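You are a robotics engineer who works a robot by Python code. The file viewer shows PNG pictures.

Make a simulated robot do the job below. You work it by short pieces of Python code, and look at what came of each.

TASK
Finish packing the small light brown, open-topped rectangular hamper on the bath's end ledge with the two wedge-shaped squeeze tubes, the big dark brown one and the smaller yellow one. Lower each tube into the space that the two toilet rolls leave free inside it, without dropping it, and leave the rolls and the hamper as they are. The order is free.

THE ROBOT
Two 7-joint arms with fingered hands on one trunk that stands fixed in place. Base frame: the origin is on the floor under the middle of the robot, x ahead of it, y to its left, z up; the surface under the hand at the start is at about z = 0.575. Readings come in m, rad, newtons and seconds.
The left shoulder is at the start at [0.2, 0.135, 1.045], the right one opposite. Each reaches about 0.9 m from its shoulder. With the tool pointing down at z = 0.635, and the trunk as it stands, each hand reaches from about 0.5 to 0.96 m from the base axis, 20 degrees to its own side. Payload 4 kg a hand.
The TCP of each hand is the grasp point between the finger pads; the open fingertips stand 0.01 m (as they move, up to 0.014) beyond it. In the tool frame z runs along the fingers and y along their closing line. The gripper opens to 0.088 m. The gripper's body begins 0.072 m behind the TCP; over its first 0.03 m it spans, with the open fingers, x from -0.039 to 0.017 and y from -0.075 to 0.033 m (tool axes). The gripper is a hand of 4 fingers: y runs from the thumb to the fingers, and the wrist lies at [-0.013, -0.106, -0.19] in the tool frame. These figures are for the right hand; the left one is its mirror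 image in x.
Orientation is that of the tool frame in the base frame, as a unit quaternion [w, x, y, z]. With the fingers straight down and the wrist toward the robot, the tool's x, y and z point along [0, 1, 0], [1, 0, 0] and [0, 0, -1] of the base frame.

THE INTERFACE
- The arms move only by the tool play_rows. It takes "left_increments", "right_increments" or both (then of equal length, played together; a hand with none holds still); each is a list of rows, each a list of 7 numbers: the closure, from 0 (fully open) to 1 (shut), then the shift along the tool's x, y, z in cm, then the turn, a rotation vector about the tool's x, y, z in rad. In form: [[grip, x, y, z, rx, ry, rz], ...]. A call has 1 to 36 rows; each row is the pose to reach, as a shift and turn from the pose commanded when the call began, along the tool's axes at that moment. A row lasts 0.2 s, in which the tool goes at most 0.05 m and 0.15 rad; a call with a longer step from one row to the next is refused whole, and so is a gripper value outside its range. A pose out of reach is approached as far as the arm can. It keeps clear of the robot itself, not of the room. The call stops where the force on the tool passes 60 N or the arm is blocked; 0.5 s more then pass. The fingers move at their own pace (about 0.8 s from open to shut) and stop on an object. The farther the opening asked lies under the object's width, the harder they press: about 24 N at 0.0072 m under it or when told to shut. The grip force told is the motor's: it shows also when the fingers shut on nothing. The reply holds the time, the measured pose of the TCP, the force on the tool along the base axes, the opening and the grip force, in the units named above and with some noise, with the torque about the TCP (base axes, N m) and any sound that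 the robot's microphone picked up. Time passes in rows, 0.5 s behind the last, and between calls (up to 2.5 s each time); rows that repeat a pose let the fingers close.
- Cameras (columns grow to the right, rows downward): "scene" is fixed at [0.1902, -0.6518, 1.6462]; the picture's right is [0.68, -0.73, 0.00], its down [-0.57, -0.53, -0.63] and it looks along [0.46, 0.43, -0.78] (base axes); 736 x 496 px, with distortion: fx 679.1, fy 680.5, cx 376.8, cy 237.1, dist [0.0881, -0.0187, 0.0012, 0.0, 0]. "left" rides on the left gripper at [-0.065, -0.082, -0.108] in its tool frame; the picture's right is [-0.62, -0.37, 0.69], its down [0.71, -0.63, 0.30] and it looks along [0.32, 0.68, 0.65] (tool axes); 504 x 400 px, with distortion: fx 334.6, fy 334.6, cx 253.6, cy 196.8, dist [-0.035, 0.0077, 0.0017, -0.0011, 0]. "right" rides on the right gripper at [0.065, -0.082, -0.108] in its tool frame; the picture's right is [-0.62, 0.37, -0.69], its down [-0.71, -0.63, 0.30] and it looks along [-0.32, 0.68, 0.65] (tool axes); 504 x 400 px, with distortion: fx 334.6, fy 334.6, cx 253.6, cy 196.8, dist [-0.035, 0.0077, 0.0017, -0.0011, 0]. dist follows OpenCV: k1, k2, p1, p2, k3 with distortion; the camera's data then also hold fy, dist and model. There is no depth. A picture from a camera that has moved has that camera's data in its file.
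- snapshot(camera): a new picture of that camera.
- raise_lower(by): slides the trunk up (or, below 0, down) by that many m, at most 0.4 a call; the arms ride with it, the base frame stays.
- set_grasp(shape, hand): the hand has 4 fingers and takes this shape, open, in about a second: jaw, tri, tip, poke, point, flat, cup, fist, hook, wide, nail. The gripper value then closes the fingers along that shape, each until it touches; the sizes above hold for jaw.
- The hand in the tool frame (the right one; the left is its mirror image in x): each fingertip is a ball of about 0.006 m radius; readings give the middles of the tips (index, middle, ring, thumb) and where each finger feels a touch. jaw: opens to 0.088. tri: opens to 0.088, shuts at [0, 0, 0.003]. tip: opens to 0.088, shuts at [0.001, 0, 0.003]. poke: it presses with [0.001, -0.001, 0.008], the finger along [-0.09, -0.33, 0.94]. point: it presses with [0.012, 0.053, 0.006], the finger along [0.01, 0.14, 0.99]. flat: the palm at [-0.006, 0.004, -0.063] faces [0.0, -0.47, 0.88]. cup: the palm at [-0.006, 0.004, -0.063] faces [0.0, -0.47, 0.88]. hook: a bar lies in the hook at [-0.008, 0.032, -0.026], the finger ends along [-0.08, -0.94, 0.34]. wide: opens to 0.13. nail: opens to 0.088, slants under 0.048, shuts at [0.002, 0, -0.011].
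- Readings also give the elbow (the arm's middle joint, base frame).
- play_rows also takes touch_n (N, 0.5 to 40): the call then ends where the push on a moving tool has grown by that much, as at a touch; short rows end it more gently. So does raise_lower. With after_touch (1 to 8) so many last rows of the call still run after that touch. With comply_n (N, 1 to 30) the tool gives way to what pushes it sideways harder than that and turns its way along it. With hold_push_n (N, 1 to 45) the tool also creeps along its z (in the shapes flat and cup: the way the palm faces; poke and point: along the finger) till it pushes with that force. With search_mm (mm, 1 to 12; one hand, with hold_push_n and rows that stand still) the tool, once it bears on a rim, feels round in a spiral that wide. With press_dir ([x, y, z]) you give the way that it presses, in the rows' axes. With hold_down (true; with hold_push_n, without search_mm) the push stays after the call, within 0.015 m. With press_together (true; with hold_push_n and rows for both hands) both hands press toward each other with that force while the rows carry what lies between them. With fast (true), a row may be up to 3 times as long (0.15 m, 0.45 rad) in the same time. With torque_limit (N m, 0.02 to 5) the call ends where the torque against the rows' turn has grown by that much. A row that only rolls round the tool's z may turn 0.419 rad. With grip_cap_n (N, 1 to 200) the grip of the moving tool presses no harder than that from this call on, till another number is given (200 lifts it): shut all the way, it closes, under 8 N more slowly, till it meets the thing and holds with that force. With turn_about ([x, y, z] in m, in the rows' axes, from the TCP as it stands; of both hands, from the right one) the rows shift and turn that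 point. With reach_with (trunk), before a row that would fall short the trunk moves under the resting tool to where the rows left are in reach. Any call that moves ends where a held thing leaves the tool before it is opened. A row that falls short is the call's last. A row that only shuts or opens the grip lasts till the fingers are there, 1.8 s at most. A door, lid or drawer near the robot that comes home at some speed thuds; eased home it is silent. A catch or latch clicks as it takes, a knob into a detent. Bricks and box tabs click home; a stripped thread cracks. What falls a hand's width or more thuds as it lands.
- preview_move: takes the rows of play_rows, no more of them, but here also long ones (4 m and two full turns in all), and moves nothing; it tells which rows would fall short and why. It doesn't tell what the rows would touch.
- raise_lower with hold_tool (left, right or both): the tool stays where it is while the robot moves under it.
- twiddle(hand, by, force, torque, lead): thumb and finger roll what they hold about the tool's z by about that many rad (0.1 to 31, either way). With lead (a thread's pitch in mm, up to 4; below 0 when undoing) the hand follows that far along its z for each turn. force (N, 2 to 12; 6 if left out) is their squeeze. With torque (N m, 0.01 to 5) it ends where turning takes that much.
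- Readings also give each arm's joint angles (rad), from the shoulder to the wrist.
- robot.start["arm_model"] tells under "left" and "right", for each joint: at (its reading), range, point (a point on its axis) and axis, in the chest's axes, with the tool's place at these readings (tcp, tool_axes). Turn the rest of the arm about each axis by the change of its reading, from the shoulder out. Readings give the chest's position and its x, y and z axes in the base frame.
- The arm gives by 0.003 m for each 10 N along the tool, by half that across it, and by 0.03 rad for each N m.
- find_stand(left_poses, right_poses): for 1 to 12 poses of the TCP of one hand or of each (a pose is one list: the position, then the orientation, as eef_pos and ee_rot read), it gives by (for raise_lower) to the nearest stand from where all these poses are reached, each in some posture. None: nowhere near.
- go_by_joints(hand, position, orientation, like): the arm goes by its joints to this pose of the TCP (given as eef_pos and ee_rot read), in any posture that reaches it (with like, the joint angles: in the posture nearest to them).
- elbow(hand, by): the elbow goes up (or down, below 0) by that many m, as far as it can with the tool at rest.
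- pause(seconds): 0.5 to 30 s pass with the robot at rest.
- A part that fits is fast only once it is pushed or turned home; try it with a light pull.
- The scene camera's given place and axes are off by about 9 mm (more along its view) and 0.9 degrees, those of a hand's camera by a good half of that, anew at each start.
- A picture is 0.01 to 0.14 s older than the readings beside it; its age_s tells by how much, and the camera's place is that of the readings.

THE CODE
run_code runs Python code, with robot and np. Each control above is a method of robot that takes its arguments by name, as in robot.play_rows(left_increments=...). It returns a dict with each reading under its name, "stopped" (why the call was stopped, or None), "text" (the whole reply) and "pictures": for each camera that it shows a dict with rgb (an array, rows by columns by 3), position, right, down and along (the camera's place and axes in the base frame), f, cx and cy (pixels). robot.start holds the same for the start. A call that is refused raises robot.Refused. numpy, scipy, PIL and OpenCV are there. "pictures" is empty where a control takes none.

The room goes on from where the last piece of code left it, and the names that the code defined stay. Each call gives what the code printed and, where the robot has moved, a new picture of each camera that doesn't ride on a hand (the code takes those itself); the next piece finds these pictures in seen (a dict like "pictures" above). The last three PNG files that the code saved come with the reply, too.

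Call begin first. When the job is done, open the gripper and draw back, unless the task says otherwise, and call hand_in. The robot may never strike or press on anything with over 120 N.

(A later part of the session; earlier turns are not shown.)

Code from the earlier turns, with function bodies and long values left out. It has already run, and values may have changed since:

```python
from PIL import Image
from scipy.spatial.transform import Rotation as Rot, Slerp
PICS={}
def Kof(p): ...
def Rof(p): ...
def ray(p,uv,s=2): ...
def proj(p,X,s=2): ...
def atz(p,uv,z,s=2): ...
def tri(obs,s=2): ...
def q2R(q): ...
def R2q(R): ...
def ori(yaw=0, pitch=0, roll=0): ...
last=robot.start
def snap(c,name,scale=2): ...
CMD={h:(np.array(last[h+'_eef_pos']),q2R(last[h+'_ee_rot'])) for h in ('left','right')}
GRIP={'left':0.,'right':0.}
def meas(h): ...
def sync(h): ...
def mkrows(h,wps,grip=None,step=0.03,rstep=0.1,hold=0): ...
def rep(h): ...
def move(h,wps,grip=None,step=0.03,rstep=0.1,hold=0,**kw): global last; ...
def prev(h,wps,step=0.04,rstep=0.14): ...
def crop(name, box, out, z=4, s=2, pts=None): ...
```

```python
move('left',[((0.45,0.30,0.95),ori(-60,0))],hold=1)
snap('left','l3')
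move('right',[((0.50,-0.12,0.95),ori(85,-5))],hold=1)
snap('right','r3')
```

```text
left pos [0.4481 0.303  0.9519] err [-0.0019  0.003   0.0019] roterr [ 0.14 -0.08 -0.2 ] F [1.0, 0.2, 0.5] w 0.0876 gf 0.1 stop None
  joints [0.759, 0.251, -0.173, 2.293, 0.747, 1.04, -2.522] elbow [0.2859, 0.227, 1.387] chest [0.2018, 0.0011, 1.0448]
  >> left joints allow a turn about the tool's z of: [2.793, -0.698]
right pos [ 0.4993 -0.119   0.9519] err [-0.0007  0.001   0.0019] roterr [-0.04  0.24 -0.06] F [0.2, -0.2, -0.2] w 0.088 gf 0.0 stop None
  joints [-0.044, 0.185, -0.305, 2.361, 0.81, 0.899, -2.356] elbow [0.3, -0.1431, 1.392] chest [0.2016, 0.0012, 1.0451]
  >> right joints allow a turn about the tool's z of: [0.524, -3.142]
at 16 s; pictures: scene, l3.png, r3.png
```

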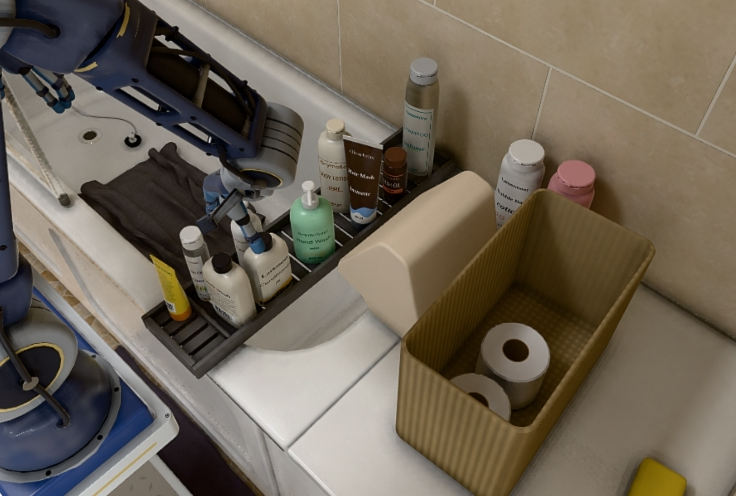

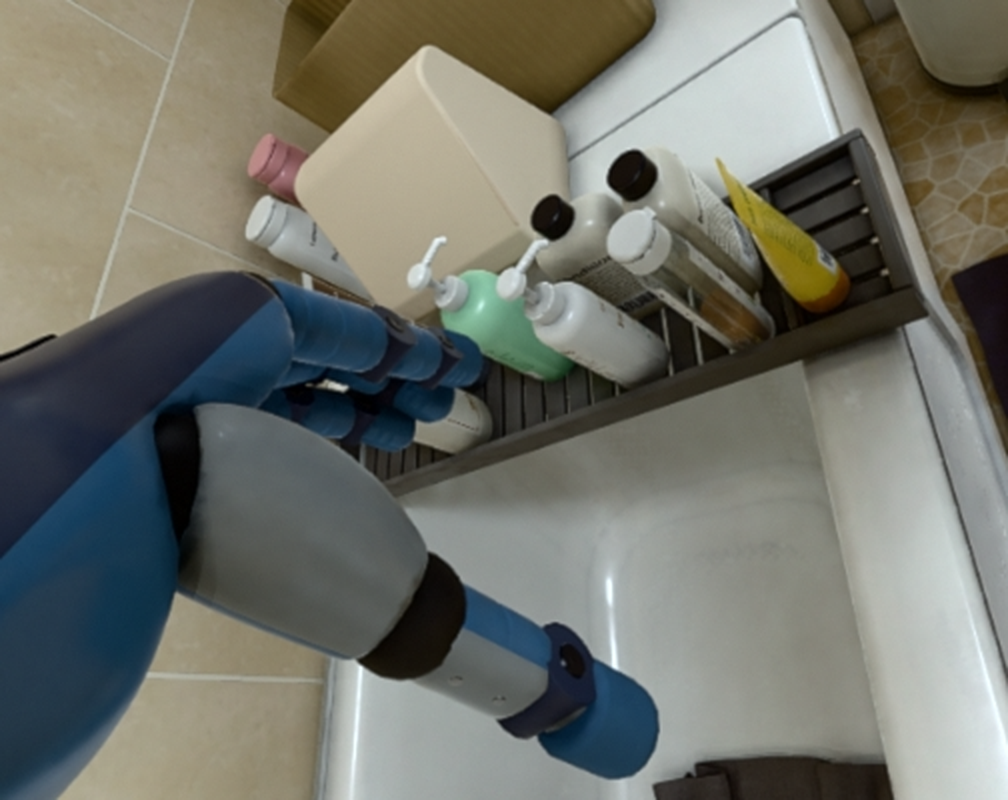

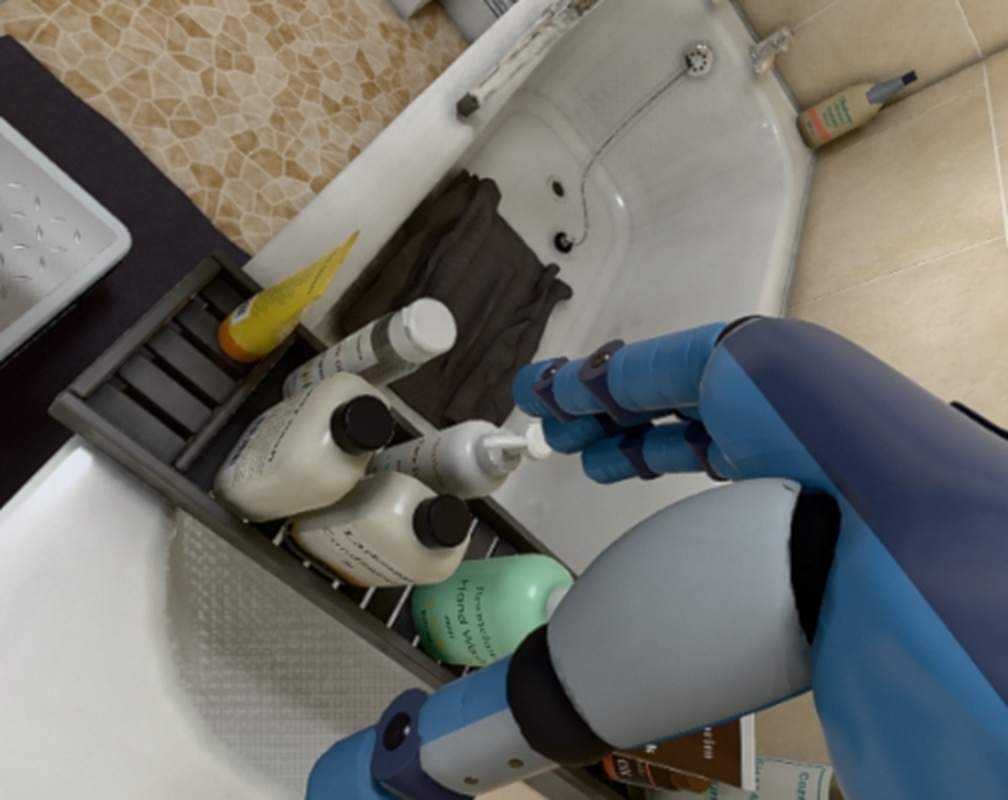

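```python
from scipy.optimize import least_squares
OBS={
'brownL':{'s1':(686.5,271),'l0':(706,330),'r2':(504,247)},
'brownR':{'s1':(766,289),'l0':(757,232),'r2':(510,347),'r3':(755,791)},
'lotion':{'s1':(671,248.5),'l0':(665,357),'l2':(475,484),'r2':(522,225)},
'green':{'s1':(616.5,371),'l0':(858,431),'l1':(487,445),'l2':(603,310),'r2':(352,200),'l3':(418,276)},
'grey':{'s1':(482,403.5),'l0':(917,641),'l1':(645,427),'l2':(797,245),'r2':(247,48),'l3':(510,284)},
'cond':{'s1':(525.5,476),'l1':(635,333),'l2':(765,176),'r2':(162,125),'l3':(547,213),'r3':(449,521)},
'bodyw':{'s1':(443.5,518),'l1':(738,266),'l2':(882,76),'r2':(44,27),'l3':(627,172),'r3':(368,422)},
'hairoil':{'s1':(381.5,467),'l1':(805,340),'l3':(632,237),'r3':(432,324)},
'yelL':{'s1':(299.5,508.5),'r3':(358,231)},
'yelR':{'s1':(349,538.5),'l1':(873,228),'l3':(717,158)},
'roll2':{'s1':(1031,700),'r0':(368,439),'r1':(334,357)},
'roll1':{'r0':(311,531),'r1':(188,452)},
'white':{'s1':(1053,300),'r0':(430,120),'l3':(259,219)},
'pink':{'s1':(1152,345),'r0':(494,185),'r1':(648,47),'l3':(261,156)},
'shampoo':{'s0':(848,132),'l0':(560,146)},
'tileA':{'s1':(1100,133),'r0':(523,5)},
'tileB':{'s1':(1395,272),'r0':(662,204),'r1':(919,137)},
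'trayNR':{'s1':(394,737),'l1':(908,167),'l3':(860,129),'r3':(50,410)},
'trayNL':{'s1':(283,634),'l3':(928,313),'r3':(217,250)},
}
RAW={}
def corrected(n,par):
    p=RAW.setdefault(n,PICS[n]); c={'s':0,'l':1,'r':2}[n[0]]; x=par[6*c:6*c+6]
    R=Rof(p); R2=Rot.from_rotvec(x[:3]).as_matrix()@R
    q=dict(p); q['position']=np.array(p['position'])+R.T@x[3:]; q['right'],q['down'],q['along']=R2
    return q
def BA():
    global PAR,PT
    names=list(OBS); X0=np.array([tri(list(OBS[k].items()))[0] for k in names])
    views=sorted({n for k in OBS for n in OBS[k]})
    def res(v):
        par=v[:18];X=v[18:].reshape(-1,3);C={n:corrected(n,par) for n in views};r=[]
        for k,x in zip(names,X):
            for n,uv in OBS[k].items(): r+=list((proj(C[n],x)[0]-uv)/1.5)
        sig=np.array([.01]*3+[.006,.006,.01]+([.006]*3+[.003]*3)*2)
        return np.r_[r,par/sig]
    s=least_squares(res,np.r_[np.zeros(18),X0.ravel()],loss='soft_l1',x_scale=0.01)
    PAR=s.x[:18];PT=dict(zip(names,s.x[18:].reshape(-1,3)))
    print(PAR.reshape(3,6))
    for n in list(PICS): PICS[n]=corrected(n,PAR)
    for k in names: print(k,PT[k],{n:np.round(proj(PICS[n],PT[k])[0]-uv,1).tolist() for n,uv in OBS[k].items()})
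BA()
def snap(c,name,scale=2):
    r=robot.snapshot(camera=c); p=r['pictures'][c]; PICS[name]=p; RAW[name]=p; PICS[name]=corrected(name,PAR)
    h,w=p['rgb'].shape[:2]
    Image.fromarray(p['rgb']).resize((w*scale,h*scale),Image.LANCZOS).save(name+'.png')
    return PICS[name]
```

```text
[[-0.0036 -0.0028  0.0064  0.005  -0.0049  0.0009]
 [ 0.0015  0.0021  0.008   0.0012  0.0009 -0.0071]
 [ 0.0071 -0.0013  0.0026  0.0049 -0.0079 -0.0001]]
brownL [0.8373 0.023  0.8076] {'s1': [-0.3, -1.2], 'l0': [1.0, 0.6], 'r2': [0.5, 0.6]}
brownR [ 0.867  -0.0486  0.8077] {'s1': [0.2, 1.7], 'l0': [-0.1, -3.3], 'r2': [0.5, -0.2], 'r3': [-0.2, -1.8]}
lotion [0.8502 0.0566 0.8037] {'s1': [-0.5, 0.6], 'l0': [1.1, -0.1], 'l2': [-0.0, 0.2], 'r2': [2.2, -0.2]}
green [0.7286 0.004  0.7737] {'s1': [-0.2, -1.8], 'l0': [0.7, 0.4], 'l1': [0.3, -0.7], 'l2': [0.7, 0.2], 'r2': [0.5, 1.0], 'l3': [-0.8, 0.2]}
grey [0.6235 0.061  0.7699] {'s1': [0.9, -0.5], 'l0': [-0.3, 0.3], 'l1': [0.1, 0.8], 'l2': [0.3, -0.1], 'r2': [-1.7, 0.4], 'l3': [-0.8, -0.5]}
cond [ 0.6062 -0.0093  0.7439] {'s1': [-0.5, 0.3], 'l1': [0.2, 0.3], 'l2': [-1.6, -1.3], 'r2': [0.2, 0.6], 'l3': [0.3, 1.2], 'r3': [-0.0, -0.6]}
bodyw [0.5288 0.002  0.7488] {'s1': [0.2, 0.1], 'l1': [0.6, 0.3], 'l2': [-0.2, -0.2], 'r2': [-0.1, -0.6], 'l3': [-0.2, 0.1], 'r3': [-0.0, 0.7]}
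hairoil [0.5226 0.0717 0.7644] {'s1': [0.1, -1.3], 'l1': [1.8, -0.1], 'l3': [-1.6, -0.1], 'r3': [-1.0, 0.9]}
yelL [0.4574 0.1054 0.7379] {'s1': [-0.1, -0.2], 'r3': [-0.1, 0.1]}
yelR [0.4623 0.0374 0.7535] {'s1': [0.7, -0.2], 'l1': [0.4, 0.4], 'l3': [0.1, -0.6]}
roll2 [ 0.762  -0.4385  0.6818] {'s1': [-0.3, -0.6], 'r0': [-0.4, 1.8], 'r1': [0.6, -0.1]}
roll1 [ 0.6424 -0.4457  0.6907] {'r0': [0.6, 1.9], 'r1': [-0.1, -1.2]}
white [ 1.0471 -0.2364  0.7933] {'s1': [0.1, 0.6], 'r0': [0.0, -0.6], 'l3': [-0.1, -0.0]}
pink [ 1.0462 -0.3375  0.8065] {'s1': [0.5, 0.3], 'r0': [-0.3, 1.5], 'r1': [0.4, -3.6], 'l3': [1.1, -0.5]}
shampoo [ 1.0273 -0.003   0.8682] {'s0': [-0.1, 0.5], 'l0': [-0.4, -0.2]}
tileA [ 1.1052 -0.2124  0.9324] {'s1': [-0.3, -1.1], 'r0': [-0.3, 1.3]}
tileB [ 1.1114 -0.4744  0.9312] {'s1': [-0.2, 0.2], 'r0': [-1.7, 1.5], 'r1': [1.1, -0.4]}
trayNR [ 0.4032 -0.0541  0.6111] {'s1': [0.6, 3.6], 'l1': [-0.8, -1.1], 'l3': [-0.5, 1.0], 'r3': [0.5, -2.6]}
trayNL [0.4021 0.1085 0.6034] {'s1': [-0.7, 0.4], 'l3': [-3.9, 0.7], 'r3': [-1.4, -0.7]}
at 16 s; pictures: none, as the robot has not moved
```

```python
for n,uv in OBS['yelL'].items(): print(n,atz(PICS[n],uv,0.752))
print('yelR r3',atz(PICS['r3'],(322,295),0.752))
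print('ham FL top',tri([('s0',(1080,378)),('r0',(474,208)),('r1',(565,48))]))
print('ham FR top',tri([('s0',(1310,492)),('r0',(586,335)),('r1',(697,310))]))
print('ham NL top',tri([('s0',(806,685)),('r0',(272,490))]))
print('ham NR top',tri([('s0',(1050,864)),('r0',(465,650)),('r1',(195,725))]))
print('floor FL',tri([('s0',(1030,565)),('r0',(380,343)),('r1',(417,174))]))
print('floor FR',tri([('r0',(441,403)),('r1',(515,342))]))
for uv in [(417,174),(515,342),(30,392),(180,580)]: print(atz(PICS['r1'],uv,0.585))
for uv in [(565,53),(692,310),(195,712),(0,332),(0,510),(300,180),(400,585)]: print('rim',atz(PICS['r1'],uv,0.843))
for uv in [(403,357),(257,357),(330,285),(330,430)]: print('roll',atz(PICS['r1'],uv,0.683))
def bright(name,out,g=0.55,scale=2):
    a=PICS[name]['rgb']/255.; im=Image.fromarray((255*a**g).astype(np.uint8)); im.resize((im.width*scale,im.height*scale),Image.LANCZOS).save(out)
bright('r1','c0.png')
crop('r3',(180,200,480,420),'c1.png',z=4)
crop('l1',(820,180,1008,400),'c2.png',z=4)
```

```text
s1 [0.4533 0.0934 0.752 ]
r3 [0.4561 0.0936 0.752 ]
yelR r3 [0.4644 0.0419 0.752 ]
ham FL top (array([ 0.9352, -0.3302,  0.8468]), array([0.0006, 0.001 , 0.0016]))
ham FR top (array([ 0.9617, -0.5192,  0.8384]), array([0.0009, 0.0015, 0.0021]))
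ham NL top (array([ 0.5724, -0.3573,  0.8435]), array([0.0005, 0.0005]))
ham NR top (array([ 0.5816, -0.5477,  0.8419]), array([0.0019, 0.0015, 0.0031]))
floor FL (array([ 0.8622, -0.3636,  0.7027]), array([0.0056, 0.0193, 0.0243]))
floor FR (array([ 0.9539, -0.5189,  0.5868]), array([0.0003, 0.0003]))
[ 0.9398 -0.3313  0.585 ]
[ 0.9547 -0.5195  0.585 ]
[ 0.5732 -0.3605  0.585 ]
[ 0.5855 -0.5426  0.585 ]
rim [ 0.9386 -0.331   0.843 ]
rim [ 0.9526 -0.5134  0.843 ]
rim [ 0.5839 -0.5389  0.843 ]
rim [ 0.606  -0.3514  0.843 ]
rim [ 0.5695 -0.4155  0.843 ]
rim [ 0.7515 -0.3418  0.843 ]
rim [ 0.6937 -0.5484  0.843 ]
roll [ 0.8088 -0.4639  0.683 ]
roll [ 0.7132 -0.4124  0.683 ]
roll [ 0.7851 -0.3902  0.683 ]
roll [ 0.7318 -0.484   0.683 ]
at 16 s; pictures: c0.png, c1.png, c2.png
```

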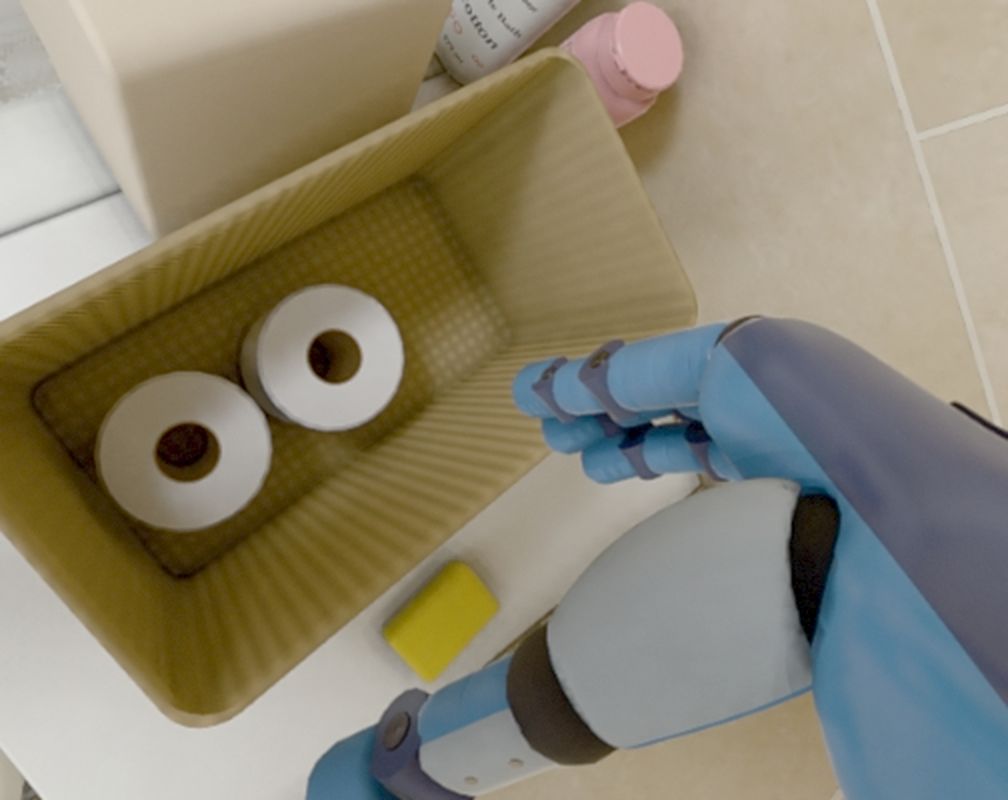

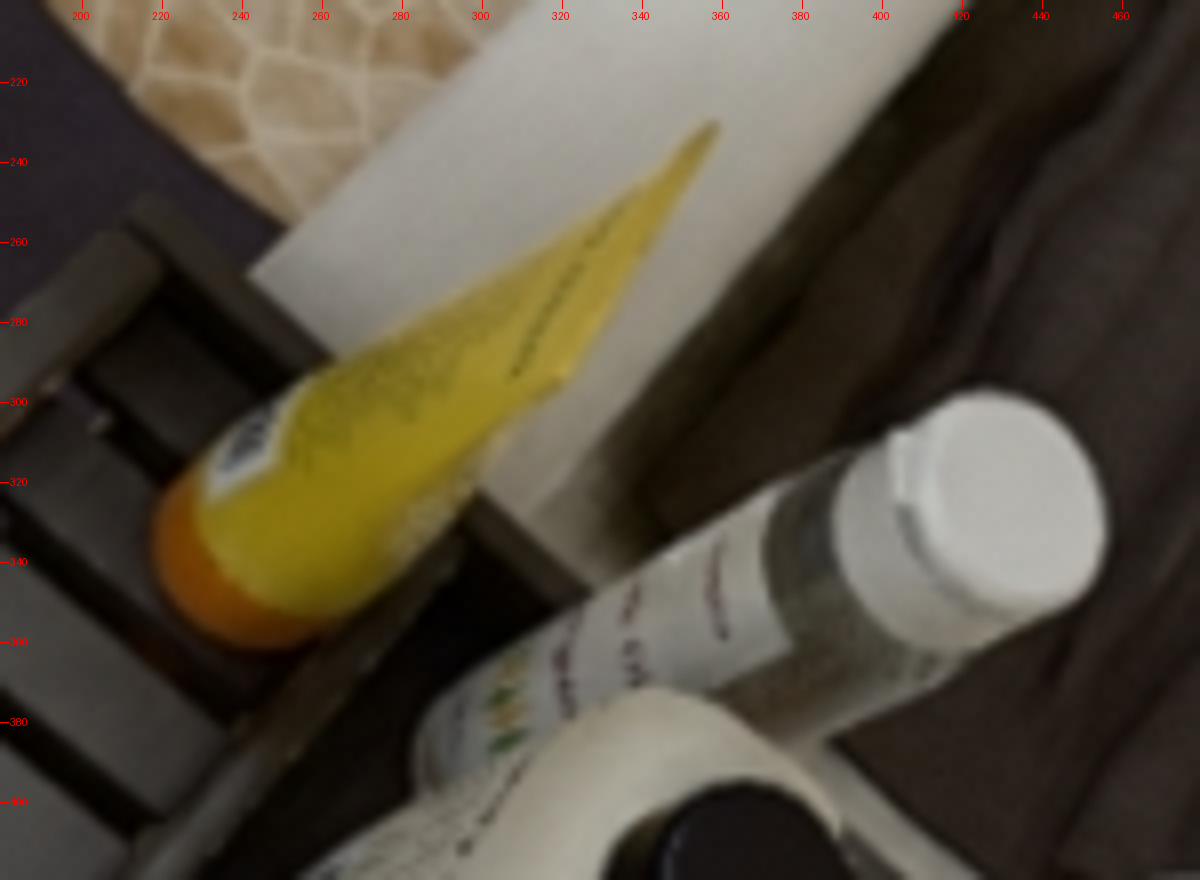

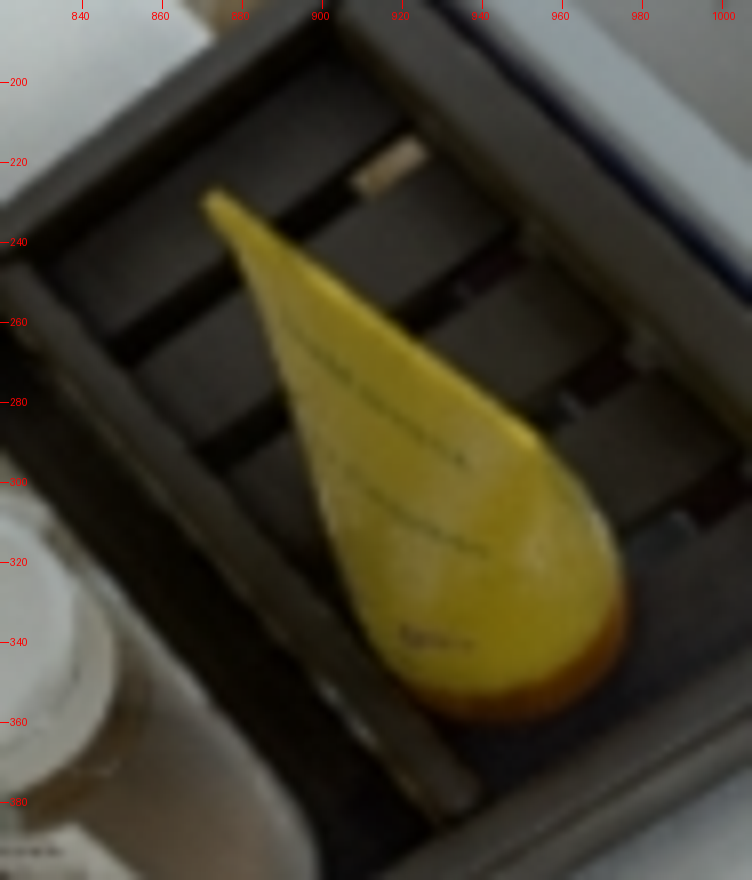

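```python
print('rail',tri([('s1',(130,400)),('r3',(467,105))]))
print('yelL',tri([('s1',(299.5,508.5)),('r3',(358,231)),('l1',(953,290))]))
prev('right',[((0.47,-0.05,0.93),ori(30)),((0.459,0.066,0.85),ori(8)),((0.459,0.066,0.73),ori(8))])
for P,yaw in [((0.459,0.066,0.73),8),((0.459,0.066,0.95),8),((0.864,-0.461,0.715),0),((0.864,-0.461,1.02),0),((0.852,-0.013,0.78),22),((0.852,-0.013,1.07),22),((0.885,-0.385,0.77),0),((0.885,-0.385,1.08),0)]:
    print(P,robot.find_stand(right_poses=[list(P)+R2q(ori(yaw))])['text'])
```

```text
rail (array([0.4673, 0.4729, 0.5901]), array([0.0017, 0.0017]))
yelL (array([0.4546, 0.0909, 0.7549]), array([0.0021, 0.0013, 0.0009]))
right hand would fall short: row 4, 5, 6, 7, 8, 9, 10, 11, 12, 13, 14 (row 4: joint 4 at its end (1 is at the shoulder); short by 0.01 m and 0.122 rad; the last pose is in reach with the trunk moved by 0.05 m; with reach_with the robot looks for a place from which the rows are in reach)
right fingertips at the last pose, as now bent (base frame): [[0.507, 0.076, 0.727], [0.51, 0.063, 0.726], [0.512, 0.049, 0.73], [0.409, 0.058, 0.728]]
(0.459, 0.066, 0.73) by: 0.1
(0.459, 0.066, 0.95) by: -0.1
(0.864, -0.461, 0.715) by: None
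(0.864, -0.461, 1.02) by: None
(0.852, -0.013, 0.78) by: 0.0
(0.852, -0.013, 1.07) by: 0.2
(0.885, -0.385, 0.77) by: 0.0
(0.885, -0.385, 1.08) by: 0.2
at 16 s; pictures: scene
```

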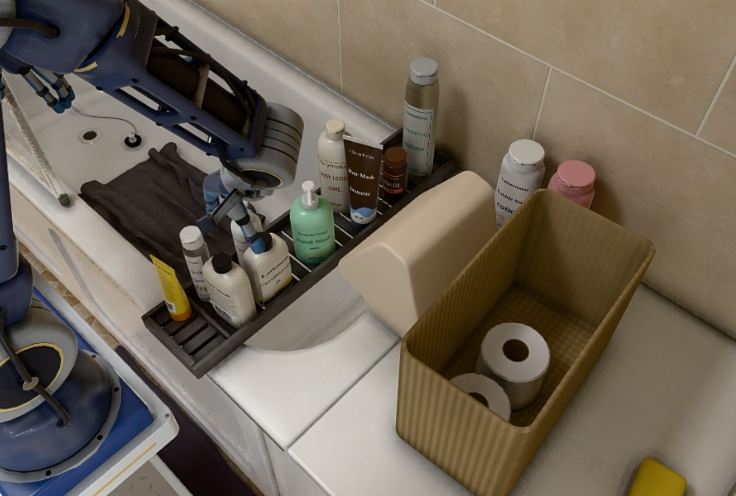

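```python
AM=robot.start['arm_model']
def fk(h,q,cz=1.045):
    m=AM[h];T=np.eye(4);pts=[]
    for a0,p,ax,qi in zip(m['at'],m['point'],m['axis'],q):
        p=np.array(p);ax=np.array(ax)/np.linalg.norm(ax)
        pts.append(T[:3,:3]@p+T[:3,3])
        R=Rot.from_rotvec(ax*(qi-a0)).as_matrix();A=np.eye(4);A[:3,:3]=R;A[:3,3]=p-R@p;T=T@A
    c=np.array([0.2011,0,cz])
    return T[:3,:3]@np.array(m['tcp'])+T[:3,3]+c, T[:3,:3]@np.array(m['tool_axes']).T, np.array(pts)+c
print(fk('right',last['right_joint angles'])[0],meas('right')[0])
for q4 in (0.035,0.2,0.4,0.6,0.8,1.0,2.56):
    q=list(last['right_joint angles']);q[3]=q4;_,_,pts=fk('right',q);print(q4,np.linalg.norm(pts[5]-pts[1]))
def wrist(P,R): return np.array(P)+R@np.array([-0.013,-0.106,-0.19])
for P,yaw in [((0.864,-0.461,0.715),0),((0.864,-0.461,0.715),-15),((0.855,-0.47,0.715),-15),((0.865,-0.44,0.715),-10),((0.86,-0.40,0.715),10),((0.85,-0.385,0.715),20),((0.885,-0.465,0.78),-20),((0.875,-0.47,0.78),-20),((0.865,-0.475,0.78),-25)]:
    R=ori(yaw);w=wrist(P,R)
    print(P,yaw,'wrist',w,'dh',np.hypot(w[0]-.2,w[1]+.135).round(3),'cam',np.array(P)+R@[.065,-.082,-.108],robot.find_stand(right_poses=[list(P)+R2q(R)])['text'])
```

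```text
[ 0.4978 -0.1186  0.9534] [ 0.4993 -0.119   0.9519]
0.035 0.681159759984267
0.2 0.6839763686532613
0.4 0.6811752253897753
0.6 0.6715923609423017
0.8 0.6553245890681596
1.0 0.6325364068273494
2.56 0.2687617130582119
(0.864, -0.461, 0.715) 0 wrist [ 0.758 -0.474  0.905] dh 0.653 cam [ 0.782 -0.396  0.823] by: None
(0.864, -0.461, 0.715) -15 wrist [ 0.7582 -0.4461  0.905 ] dh 0.639 cam [ 0.8016 -0.377   0.823 ] by: -0.1
(0.855, -0.47, 0.715) -15 wrist [ 0.7492 -0.4551  0.905 ] dh 0.636 cam [ 0.7926 -0.386   0.823 ] by: -0.1
(0.865, -0.44, 0.715) -10 wrist [ 0.7584 -0.4344  0.905 ] dh 0.634 cam [ 0.7955 -0.3617  0.823 ] by: -0.1
(0.86, -0.4, 0.715) 10 wrist [ 0.7579 -0.4312  0.905 ] dh 0.632 cam [ 0.768  -0.3502  0.823 ] by: -0.1
(0.85, -0.385, 0.715) 20 wrist [ 0.7548 -0.4335  0.905 ] dh 0.63 cam [ 0.7507 -0.352   0.823 ] by: -0.1
(0.885, -0.465, 0.78) -20 wrist [ 0.7809 -0.441   0.97  ] dh 0.657 cam [ 0.8302 -0.3759  0.888 ] by: None
(0.875, -0.47, 0.78) -20 wrist [ 0.7709 -0.446   0.97  ] dh 0.65 cam [ 0.8202 -0.3809  0.888 ] by: None
(0.865, -0.475, 0.78) -25 wrist [ 0.7634 -0.442   0.97  ] dh 0.642 cam [ 0.8182 -0.3814  0.888 ] by: 0.0
at 16 s; pictures: scene
```

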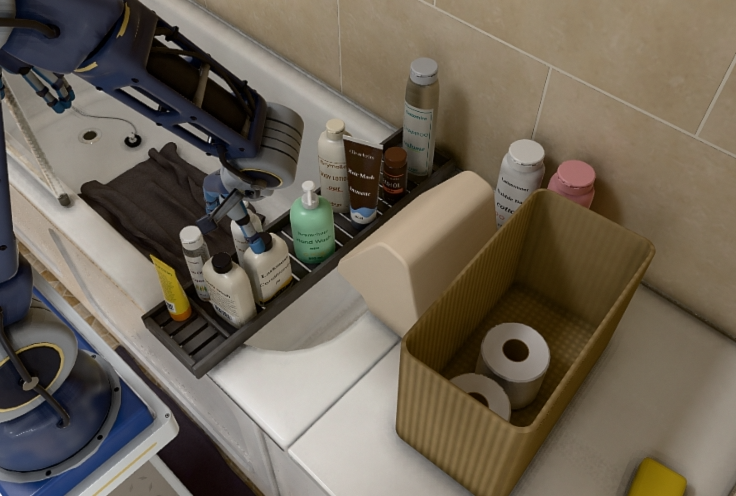

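```python
def trunk(by,**kw):
    global last
    z0=last['chest position'][2]
    last=robot.raise_lower(by=by,**kw)
    dz=last['chest position'][2]-z0
    for h in ('left','right'):
        if kw.get('hold_tool') not in (h,'both'): CMD[h]=(CMD[h][0]+[0,0,dz],CMD[h][1])
    print('dz',dz); rep('right'); print('left',last['left_eef_pos'],last['left_contact_force'])
trunk(0.17,hold_tool='both')
prev('right',[((0.52,0.0,0.92),ori(30)),((0.459,0.066,0.83),ori(8)),((0.459,0.066,0.73),ori(8))])
```

```text
dz 0.16900000000000004
right pos [ 0.499  -0.1189  0.9522] err [-0.001   0.0011  0.0022] roterr [-0.04  0.24 -0.06] F [-0.4, 0.5, 0.0] w 0.088 gf 0.1 stop None
  joints [0.347, 0.698, 0.12, 2.398, 1.285, 0.492, -3.007] elbow [0.4468, -0.2187, 1.4651] chest [0.2033, 0.0004, 1.2141]
left [0.4483, 0.3036, 0.95] [0.0, -0.5, 0.5]
right hand would fall short: row 5, 6, 7, 8, 9 (row 5: joint 4 at its end (1 is at the shoulder); short by 0.004 m and 0.035 rad; another posture of the arm reaches the last pose; with reach_with the robot looks for a place from which the rows are in reach)
right fingertips at the last pose, as now bent (base frame): [[0.506, 0.078, 0.729], [0.509, 0.064, 0.728], [0.511, 0.05, 0.731], [0.408, 0.059, 0.73]]
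at 20 s; pictures: scene
```

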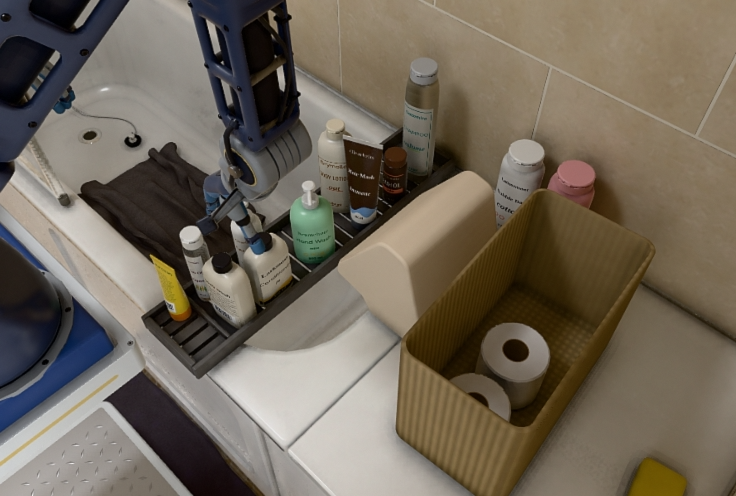

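```python
move('right',[((0.53,-0.09,0.92),ori(55))])
trunk(0.06,hold_tool='both')
prev('right',[((0.52,0.0,0.88),ori(25)),((0.459,0.066,0.83),ori(8)),((0.459,0.066,0.73),ori(8))])
```

```text
right pos [ 0.5304 -0.0905  0.9219] err [ 0.0004 -0.0005  0.0019] roterr [0.1  0.33 0.09] F [-0.3, 1.2, -0.1] w 0.088 gf 0.0 stop None
  joints [1.162, 1.408, 1.077, 2.454, 0.881, -0.557, -2.508] elbow [0.3719, -0.4499, 1.2581] chest [0.2029, -0.0005, 1.216]
  >> right joints allow a turn about the tool's z of: [0.349, -3.84]
dz 0.05709999999999993
right pos [ 0.5278 -0.0894  0.9217] err [-0.0022  0.0006  0.0017] roterr [0.07 0.22 0.34] F [0.3, -0.2, -0.3] w 0.088 gf 0.1 stop None
  joints [1.161, 1.574, 0.97, 2.374, 0.738, -0.586, -2.548] elbow [0.3734, -0.4534, 1.2544] chest [0.2011, 0.0001, 1.2731]
left [0.448, 0.3022, 0.9504] [0.1, 0.4, -0.2]
every row is in reach
right fingertips at the last pose, as now bent (base frame): [[0.506, 0.078, 0.729], [0.509, 0.064, 0.728], [0.511, 0.05, 0.731], [0.409, 0.059, 0.73]]
at 23 s; pictures: scene
```

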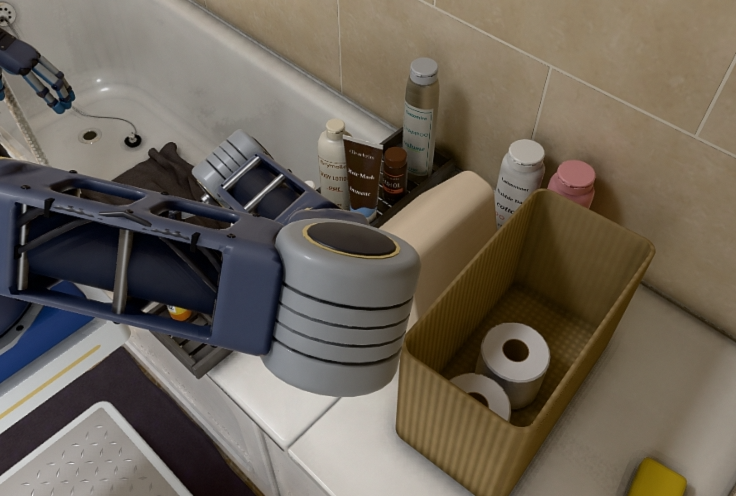

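```python
move('right',[((0.52,0.0,0.88),ori(25)),((0.459,0.066,0.82),ori(8))],grip=0.68,step=0.02,hold=3)
print(last['right_fingertips'])
snap('right','r4');snap('left','l4')
```

```text
right pos [0.4574 0.0659 0.8225] err [-0.0016 -0.0001  0.0025] roterr [-0.4  -0.11  0.19] F [-0.2, -0.9, 0.1] w 0.0274 gf 0.0 stop None
  joints [0.424, 2.03, 0.824, 2.29, 0.141, -1.679, -1.147] elbow [0.4962, -0.2417, 1.0916] chest [0.2019, 0.0007, 1.2757]
  >> left_mean force: [-0.1, -0.26, 0.05]
  >> right_mean force: [0.14, 0.49, 0.19]
  >> right joints allow a turn about the tool's z of: [4.712, -6.283]
[[0.0049, 0.02, 0.002], [-0.009, 0.0193, 0.0034], [-0.0225, 0.0198, -0.0004], [-0.0002, -0.0209, 0.003]]
at 26 s; pictures: scene, r4.png, l4.png
```

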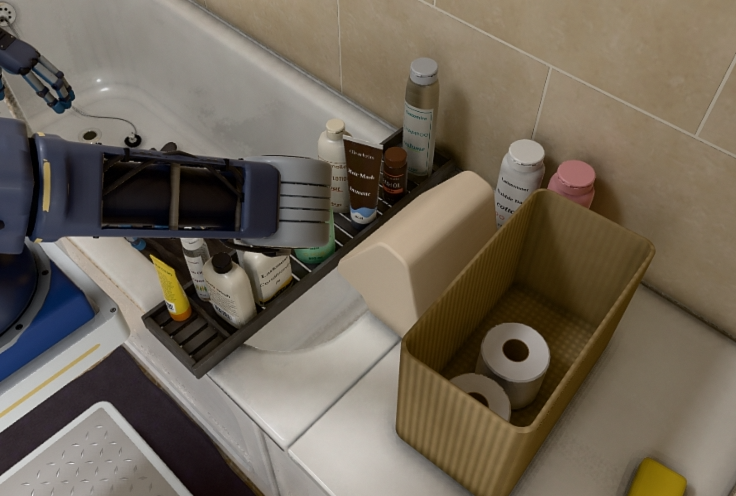

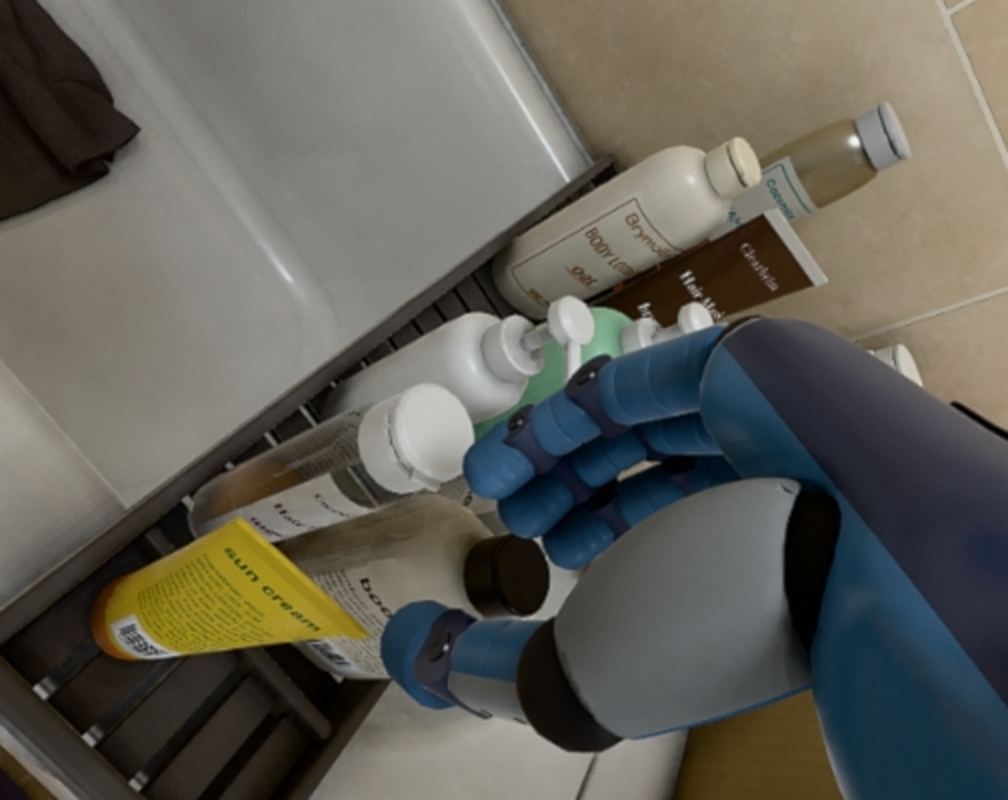

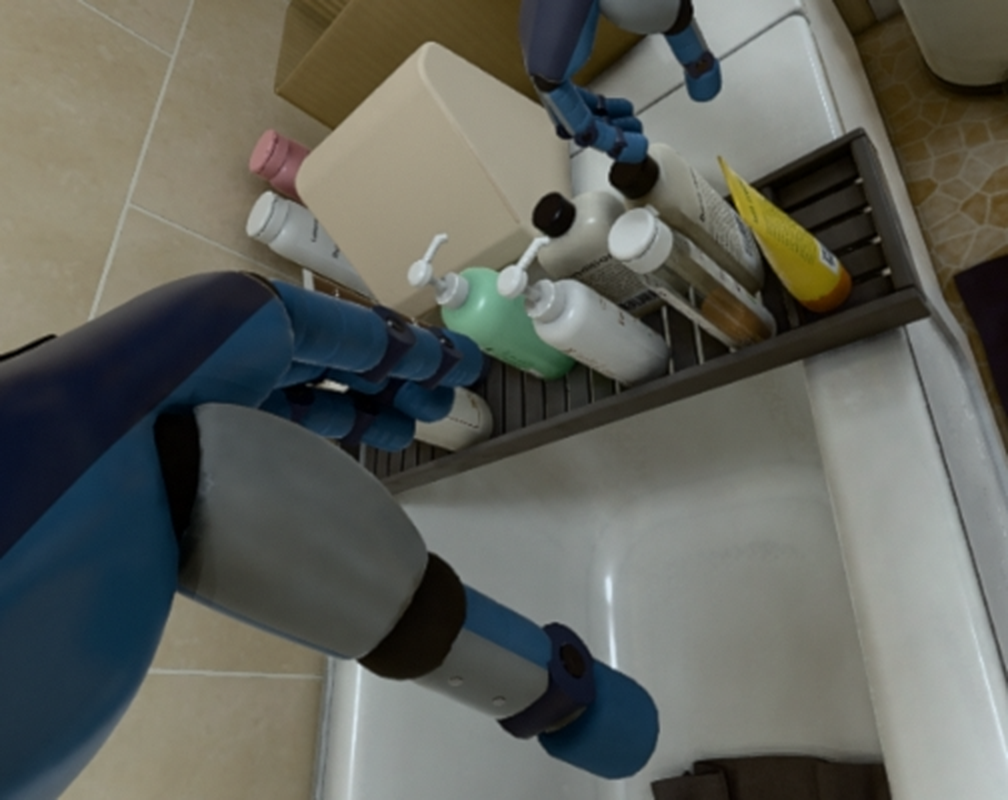

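```python
OBS['yelL'].update(r4=(242,517),l1=(953,290));OBS['yelR']['r4']=(366,636);OBS['brownL']['r4']=(777,208);OBS['brownR']['r4']=(828,281)
OBS['hairoil']['r4']=(433,430);OBS['grey']['r4']=(573,319);OBS['lotion']['r4']=(744,162);OBS['shampoo']['r4']=(893,131)
BA()
p,R=meas('right');tips=p+np.array(last['right_fingertips'])@R.T
print(proj(PICS['r4'],tips),proj(PICS['l4'],tips))
crop('l4',(480,0,800,300),'c0.png',z=3,pts=np.r_[tips,[p]])
crop('r4',(200,340,700,760),'c1.png',z=2,pts=np.r_[tips,[p,PT['yelL'],PT['yelR']]])
def onplane(pic,uv,p0,n):
    o,d=ray(pic,uv);return o+d*((p0-o)@n)/(d@n)
for uv in [(612,158),(585,146),(562,135),(545,105),(530,75),(520,40),(717,90),(712,55),(695,25)]:
    print(uv,R.T@(onplane(PICS['l4'],uv,p+R@[0.005,0,0],R[:,0])-p))
```

```text
[[-0.002  -0.0026  0.0079  0.0047 -0.0073  0.0028]
 [ 0.0008  0.0041  0.0067  0.0026  0.0015 -0.007 ]
 [ 0.0041  0.0002  0.0061  0.0062 -0.007  -0.0002]]
brownL [0.8348 0.0216 0.8112] {'s1': [-0.4, -2.0], 'l0': [1.5, -1.5], 'r2': [0.2, -0.5], 'r4': [-1.1, -0.1]}
brownR [ 0.8646 -0.0491  0.8107] {'s1': [-0.4, 1.1], 'l0': [0.0, -5.1], 'r2': [-0.2, -1.4], 'r3': [0.2, 0.4], 'r4': [-1.0, -0.8]}
lotion [0.8498 0.0569 0.8033] {'s1': [-0.3, 0.9], 'l0': [0.9, 0.1], 'l2': [0.3, -0.1], 'r2': [1.5, 0.5], 'r4': [0.2, -1.1]}
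green [0.7284 0.0043 0.7734] {'s1': [-0.1, -1.6], 'l0': [0.3, 0.2], 'l1': [0.5, -0.7], 'l2': [0.6, -0.2], 'r2': [0.3, 1.0], 'l3': [-0.7, 0.5]}
grey [0.6234 0.0617 0.7696] {'s1': [0.7, -0.5], 'l0': [-1.1, 0.5], 'l1': [0.3, 1.0], 'l2': [0.4, -0.4], 'r2': [-0.7, 0.4], 'l3': [-1.0, 0.0], 'r4': [0.3, 1.7]}
cond [ 0.6063 -0.0088  0.7437] {'s1': [-0.5, 0.4], 'l1': [-0.0, 0.2], 'l2': [-2.0, -1.8], 'r2': [1.2, 0.3], 'l3': [-0.1, 1.5], 'r3': [-1.5, -0.9]}
bodyw [0.5288 0.0025 0.7483] {'s1': [0.1, 0.5], 'l1': [0.5, 0.2], 'l2': [-0.5, -0.7], 'r2': [1.7, -0.6], 'l3': [-0.4, 0.4], 'r3': [-1.5, 0.2]}
hairoil [0.5226 0.0722 0.764 ] {'s1': [-0.0, -1.2], 'l1': [1.6, -0.4], 'l3': [-2.1, 0.1], 'r3': [-1.9, 1.0], 'r4': [0.0, -0.3]}
yelL [0.4555 0.0918 0.7547] {'s1': [2.6, -2.4], 'r3': [-0.5, -0.6], 'r4': [0.3, 0.6], 'l1': [0.8, 0.9]}
yelR [0.4622 0.0386 0.7526] {'s1': [-0.1, 0.0], 'l1': [1.3, 1.0], 'l3': [0.2, 0.5], 'r4': [1.1, 0.5]}
roll2 [ 0.7617 -0.438   0.6838] {'s1': [0.1, -0.5], 'r0': [-0.2, 1.8], 'r1': [0.1, -0.4]}
roll1 [ 0.6428 -0.4461  0.6913] {'r0': [0.7, 2.2], 'r1': [-0.1, -1.3]}
white [ 1.0457 -0.2353  0.7945] {'s1': [-0.2, 0.5], 'r0': [0.3, -0.2], 'l3': [-0.2, 0.2]}
pink [ 1.0451 -0.3364  0.8078] {'s1': [0.6, 0.3], 'r0': [0.1, 2.0], 'r1': [0.1, -3.7], 'l3': [0.8, -0.2]}
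shampoo [ 1.0246 -0.0037  0.8692] {'s0': [-0.1, 1.1], 'l0': [0.1, -0.6], 'r4': [-0.1, -1.1]}
tileA [ 1.1048 -0.2107  0.9325] {'s1': [-0.3, -1.4], 'r0': [-0.3, 1.8]}
tileB [ 1.1098 -0.4728  0.9327] {'s1': [-0.1, 0.3], 'r0': [-1.3, 2.3], 'r1': [1.0, -0.6]}
trayNR [ 0.4035 -0.0537  0.6101] {'s1': [0.6, 4.2], 'l1': [-0.9, -1.1], 'l3': [-0.6, 1.2], 'r3': [0.4, -3.5]}
trayNL [0.4022 0.109  0.6027] {'s1': [-0.9, 0.6], 'l3': [-3.6, 0.6], 'r3': [-1.1, -0.6]}
[[473.2361 471.726 ]
 [503.6265 512.8561]
 [547.6871 543.8393]
 [403.8402 631.5489]] [[642.6006 147.4713]
 [639.5962 131.3096]
 [629.7884 112.3145]
 [707.5416  92.2962]]
(612, 158) [ 0.005   0.0353 -0.0051]
(585, 146) [ 0.005   0.0402 -0.0226]
(562, 135) [ 0.005   0.0439 -0.0373]
(545, 105) [ 0.005   0.038  -0.0573]
(530, 75) [ 0.005   0.032  -0.0748]
(520, 40) [ 0.005   0.0233 -0.0909]
(717, 90) [ 0.005  -0.0258  0.0011]
(712, 55) [ 0.005  -0.0337 -0.0179]
(695, 25) [ 0.005  -0.0357 -0.0372]
at 26 s; pictures: c0.png, c1.png
```

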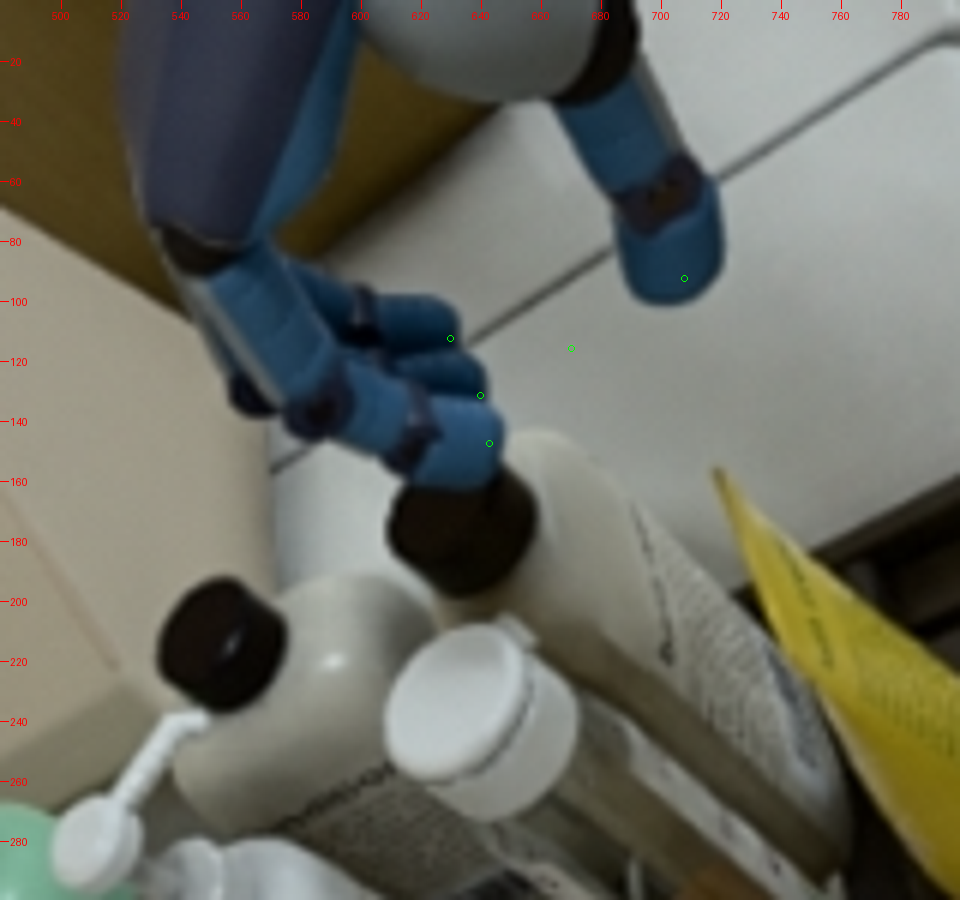

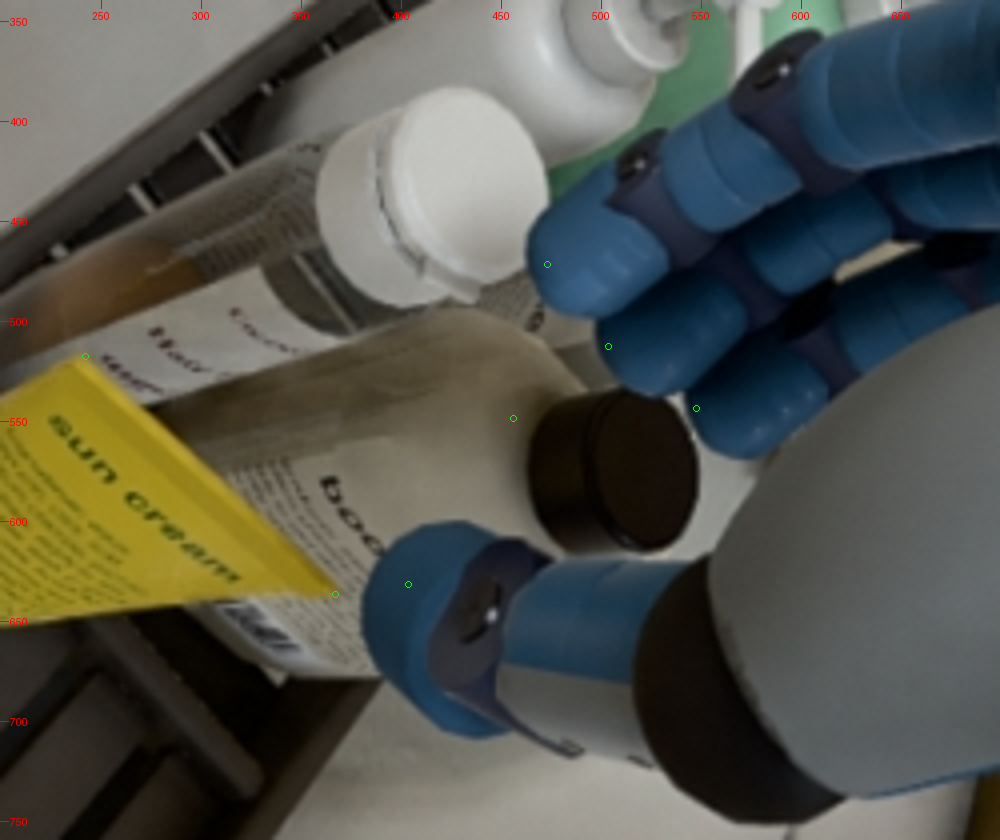

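```python
last=robot.elbow(hand='right',by=0.08); rep('right')
move('right',[((0.4595,0.067,0.772),ori(7.2))],grip=0.76,step=0.01,hold=3)
print(last['right_fingertips'])
snap('right','r5');snap('left','l5')
p,R=meas('right');tips=p+np.array(last['right_fingertips'])@R.T
crop('l5',(560,20,880,340),'c0.png',z=3,pts=np.r_[tips,[p,PT['yelL'],PT['yelR']]])
crop('r5',(200,340,700,760),'c1.png',z=2,pts=np.r_[tips,[p,PT['yelL'],PT['yelR']]])
```

```text
right pos [0.4578 0.0663 0.8221] err [-0.0012  0.0003  0.0021] roterr [-0.32 -0.02  0.19] F [-0.1, 1.3, 1.5] w 0.0274 gf 0.0 stop None
  joints [0.168, 1.798, 0.709, 2.286, 0.29, -1.597, -0.782] elbow [0.5452, -0.1707, 1.1693] chest [0.2013, 0.0015, 1.2758]
right pos [0.4603 0.0681 0.7742] err [0.0008 0.0011 0.0022] roterr [-0.41  0.06  0.09] F [-0.1, 0.2, -0.1] w 0.0194 gf 0.1 stop None
  joints [0.096, 1.843, 0.63, 2.15, 0.26, -1.522, -0.696] elbow [0.5394, -0.1464, 1.1487] chest [0.2015, 0.0003, 1.2752]
  >> left_mean force: [-0.14, 0.13, 0.18]
  >> right_mean force: [0.02, -0.03, 0.0]
  >> right joints allow a turn about the tool's z of: [4.712, -6.283]
[[0.0058, 0.0153, 0.0045], [-0.0088, 0.0173, 0.0026], [-0.0225, 0.0173, -0.001], [-0.0002, -0.0173, 0.0037]]
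at 29 s; pictures: scene, l5.png, c0.png, c1.png
```

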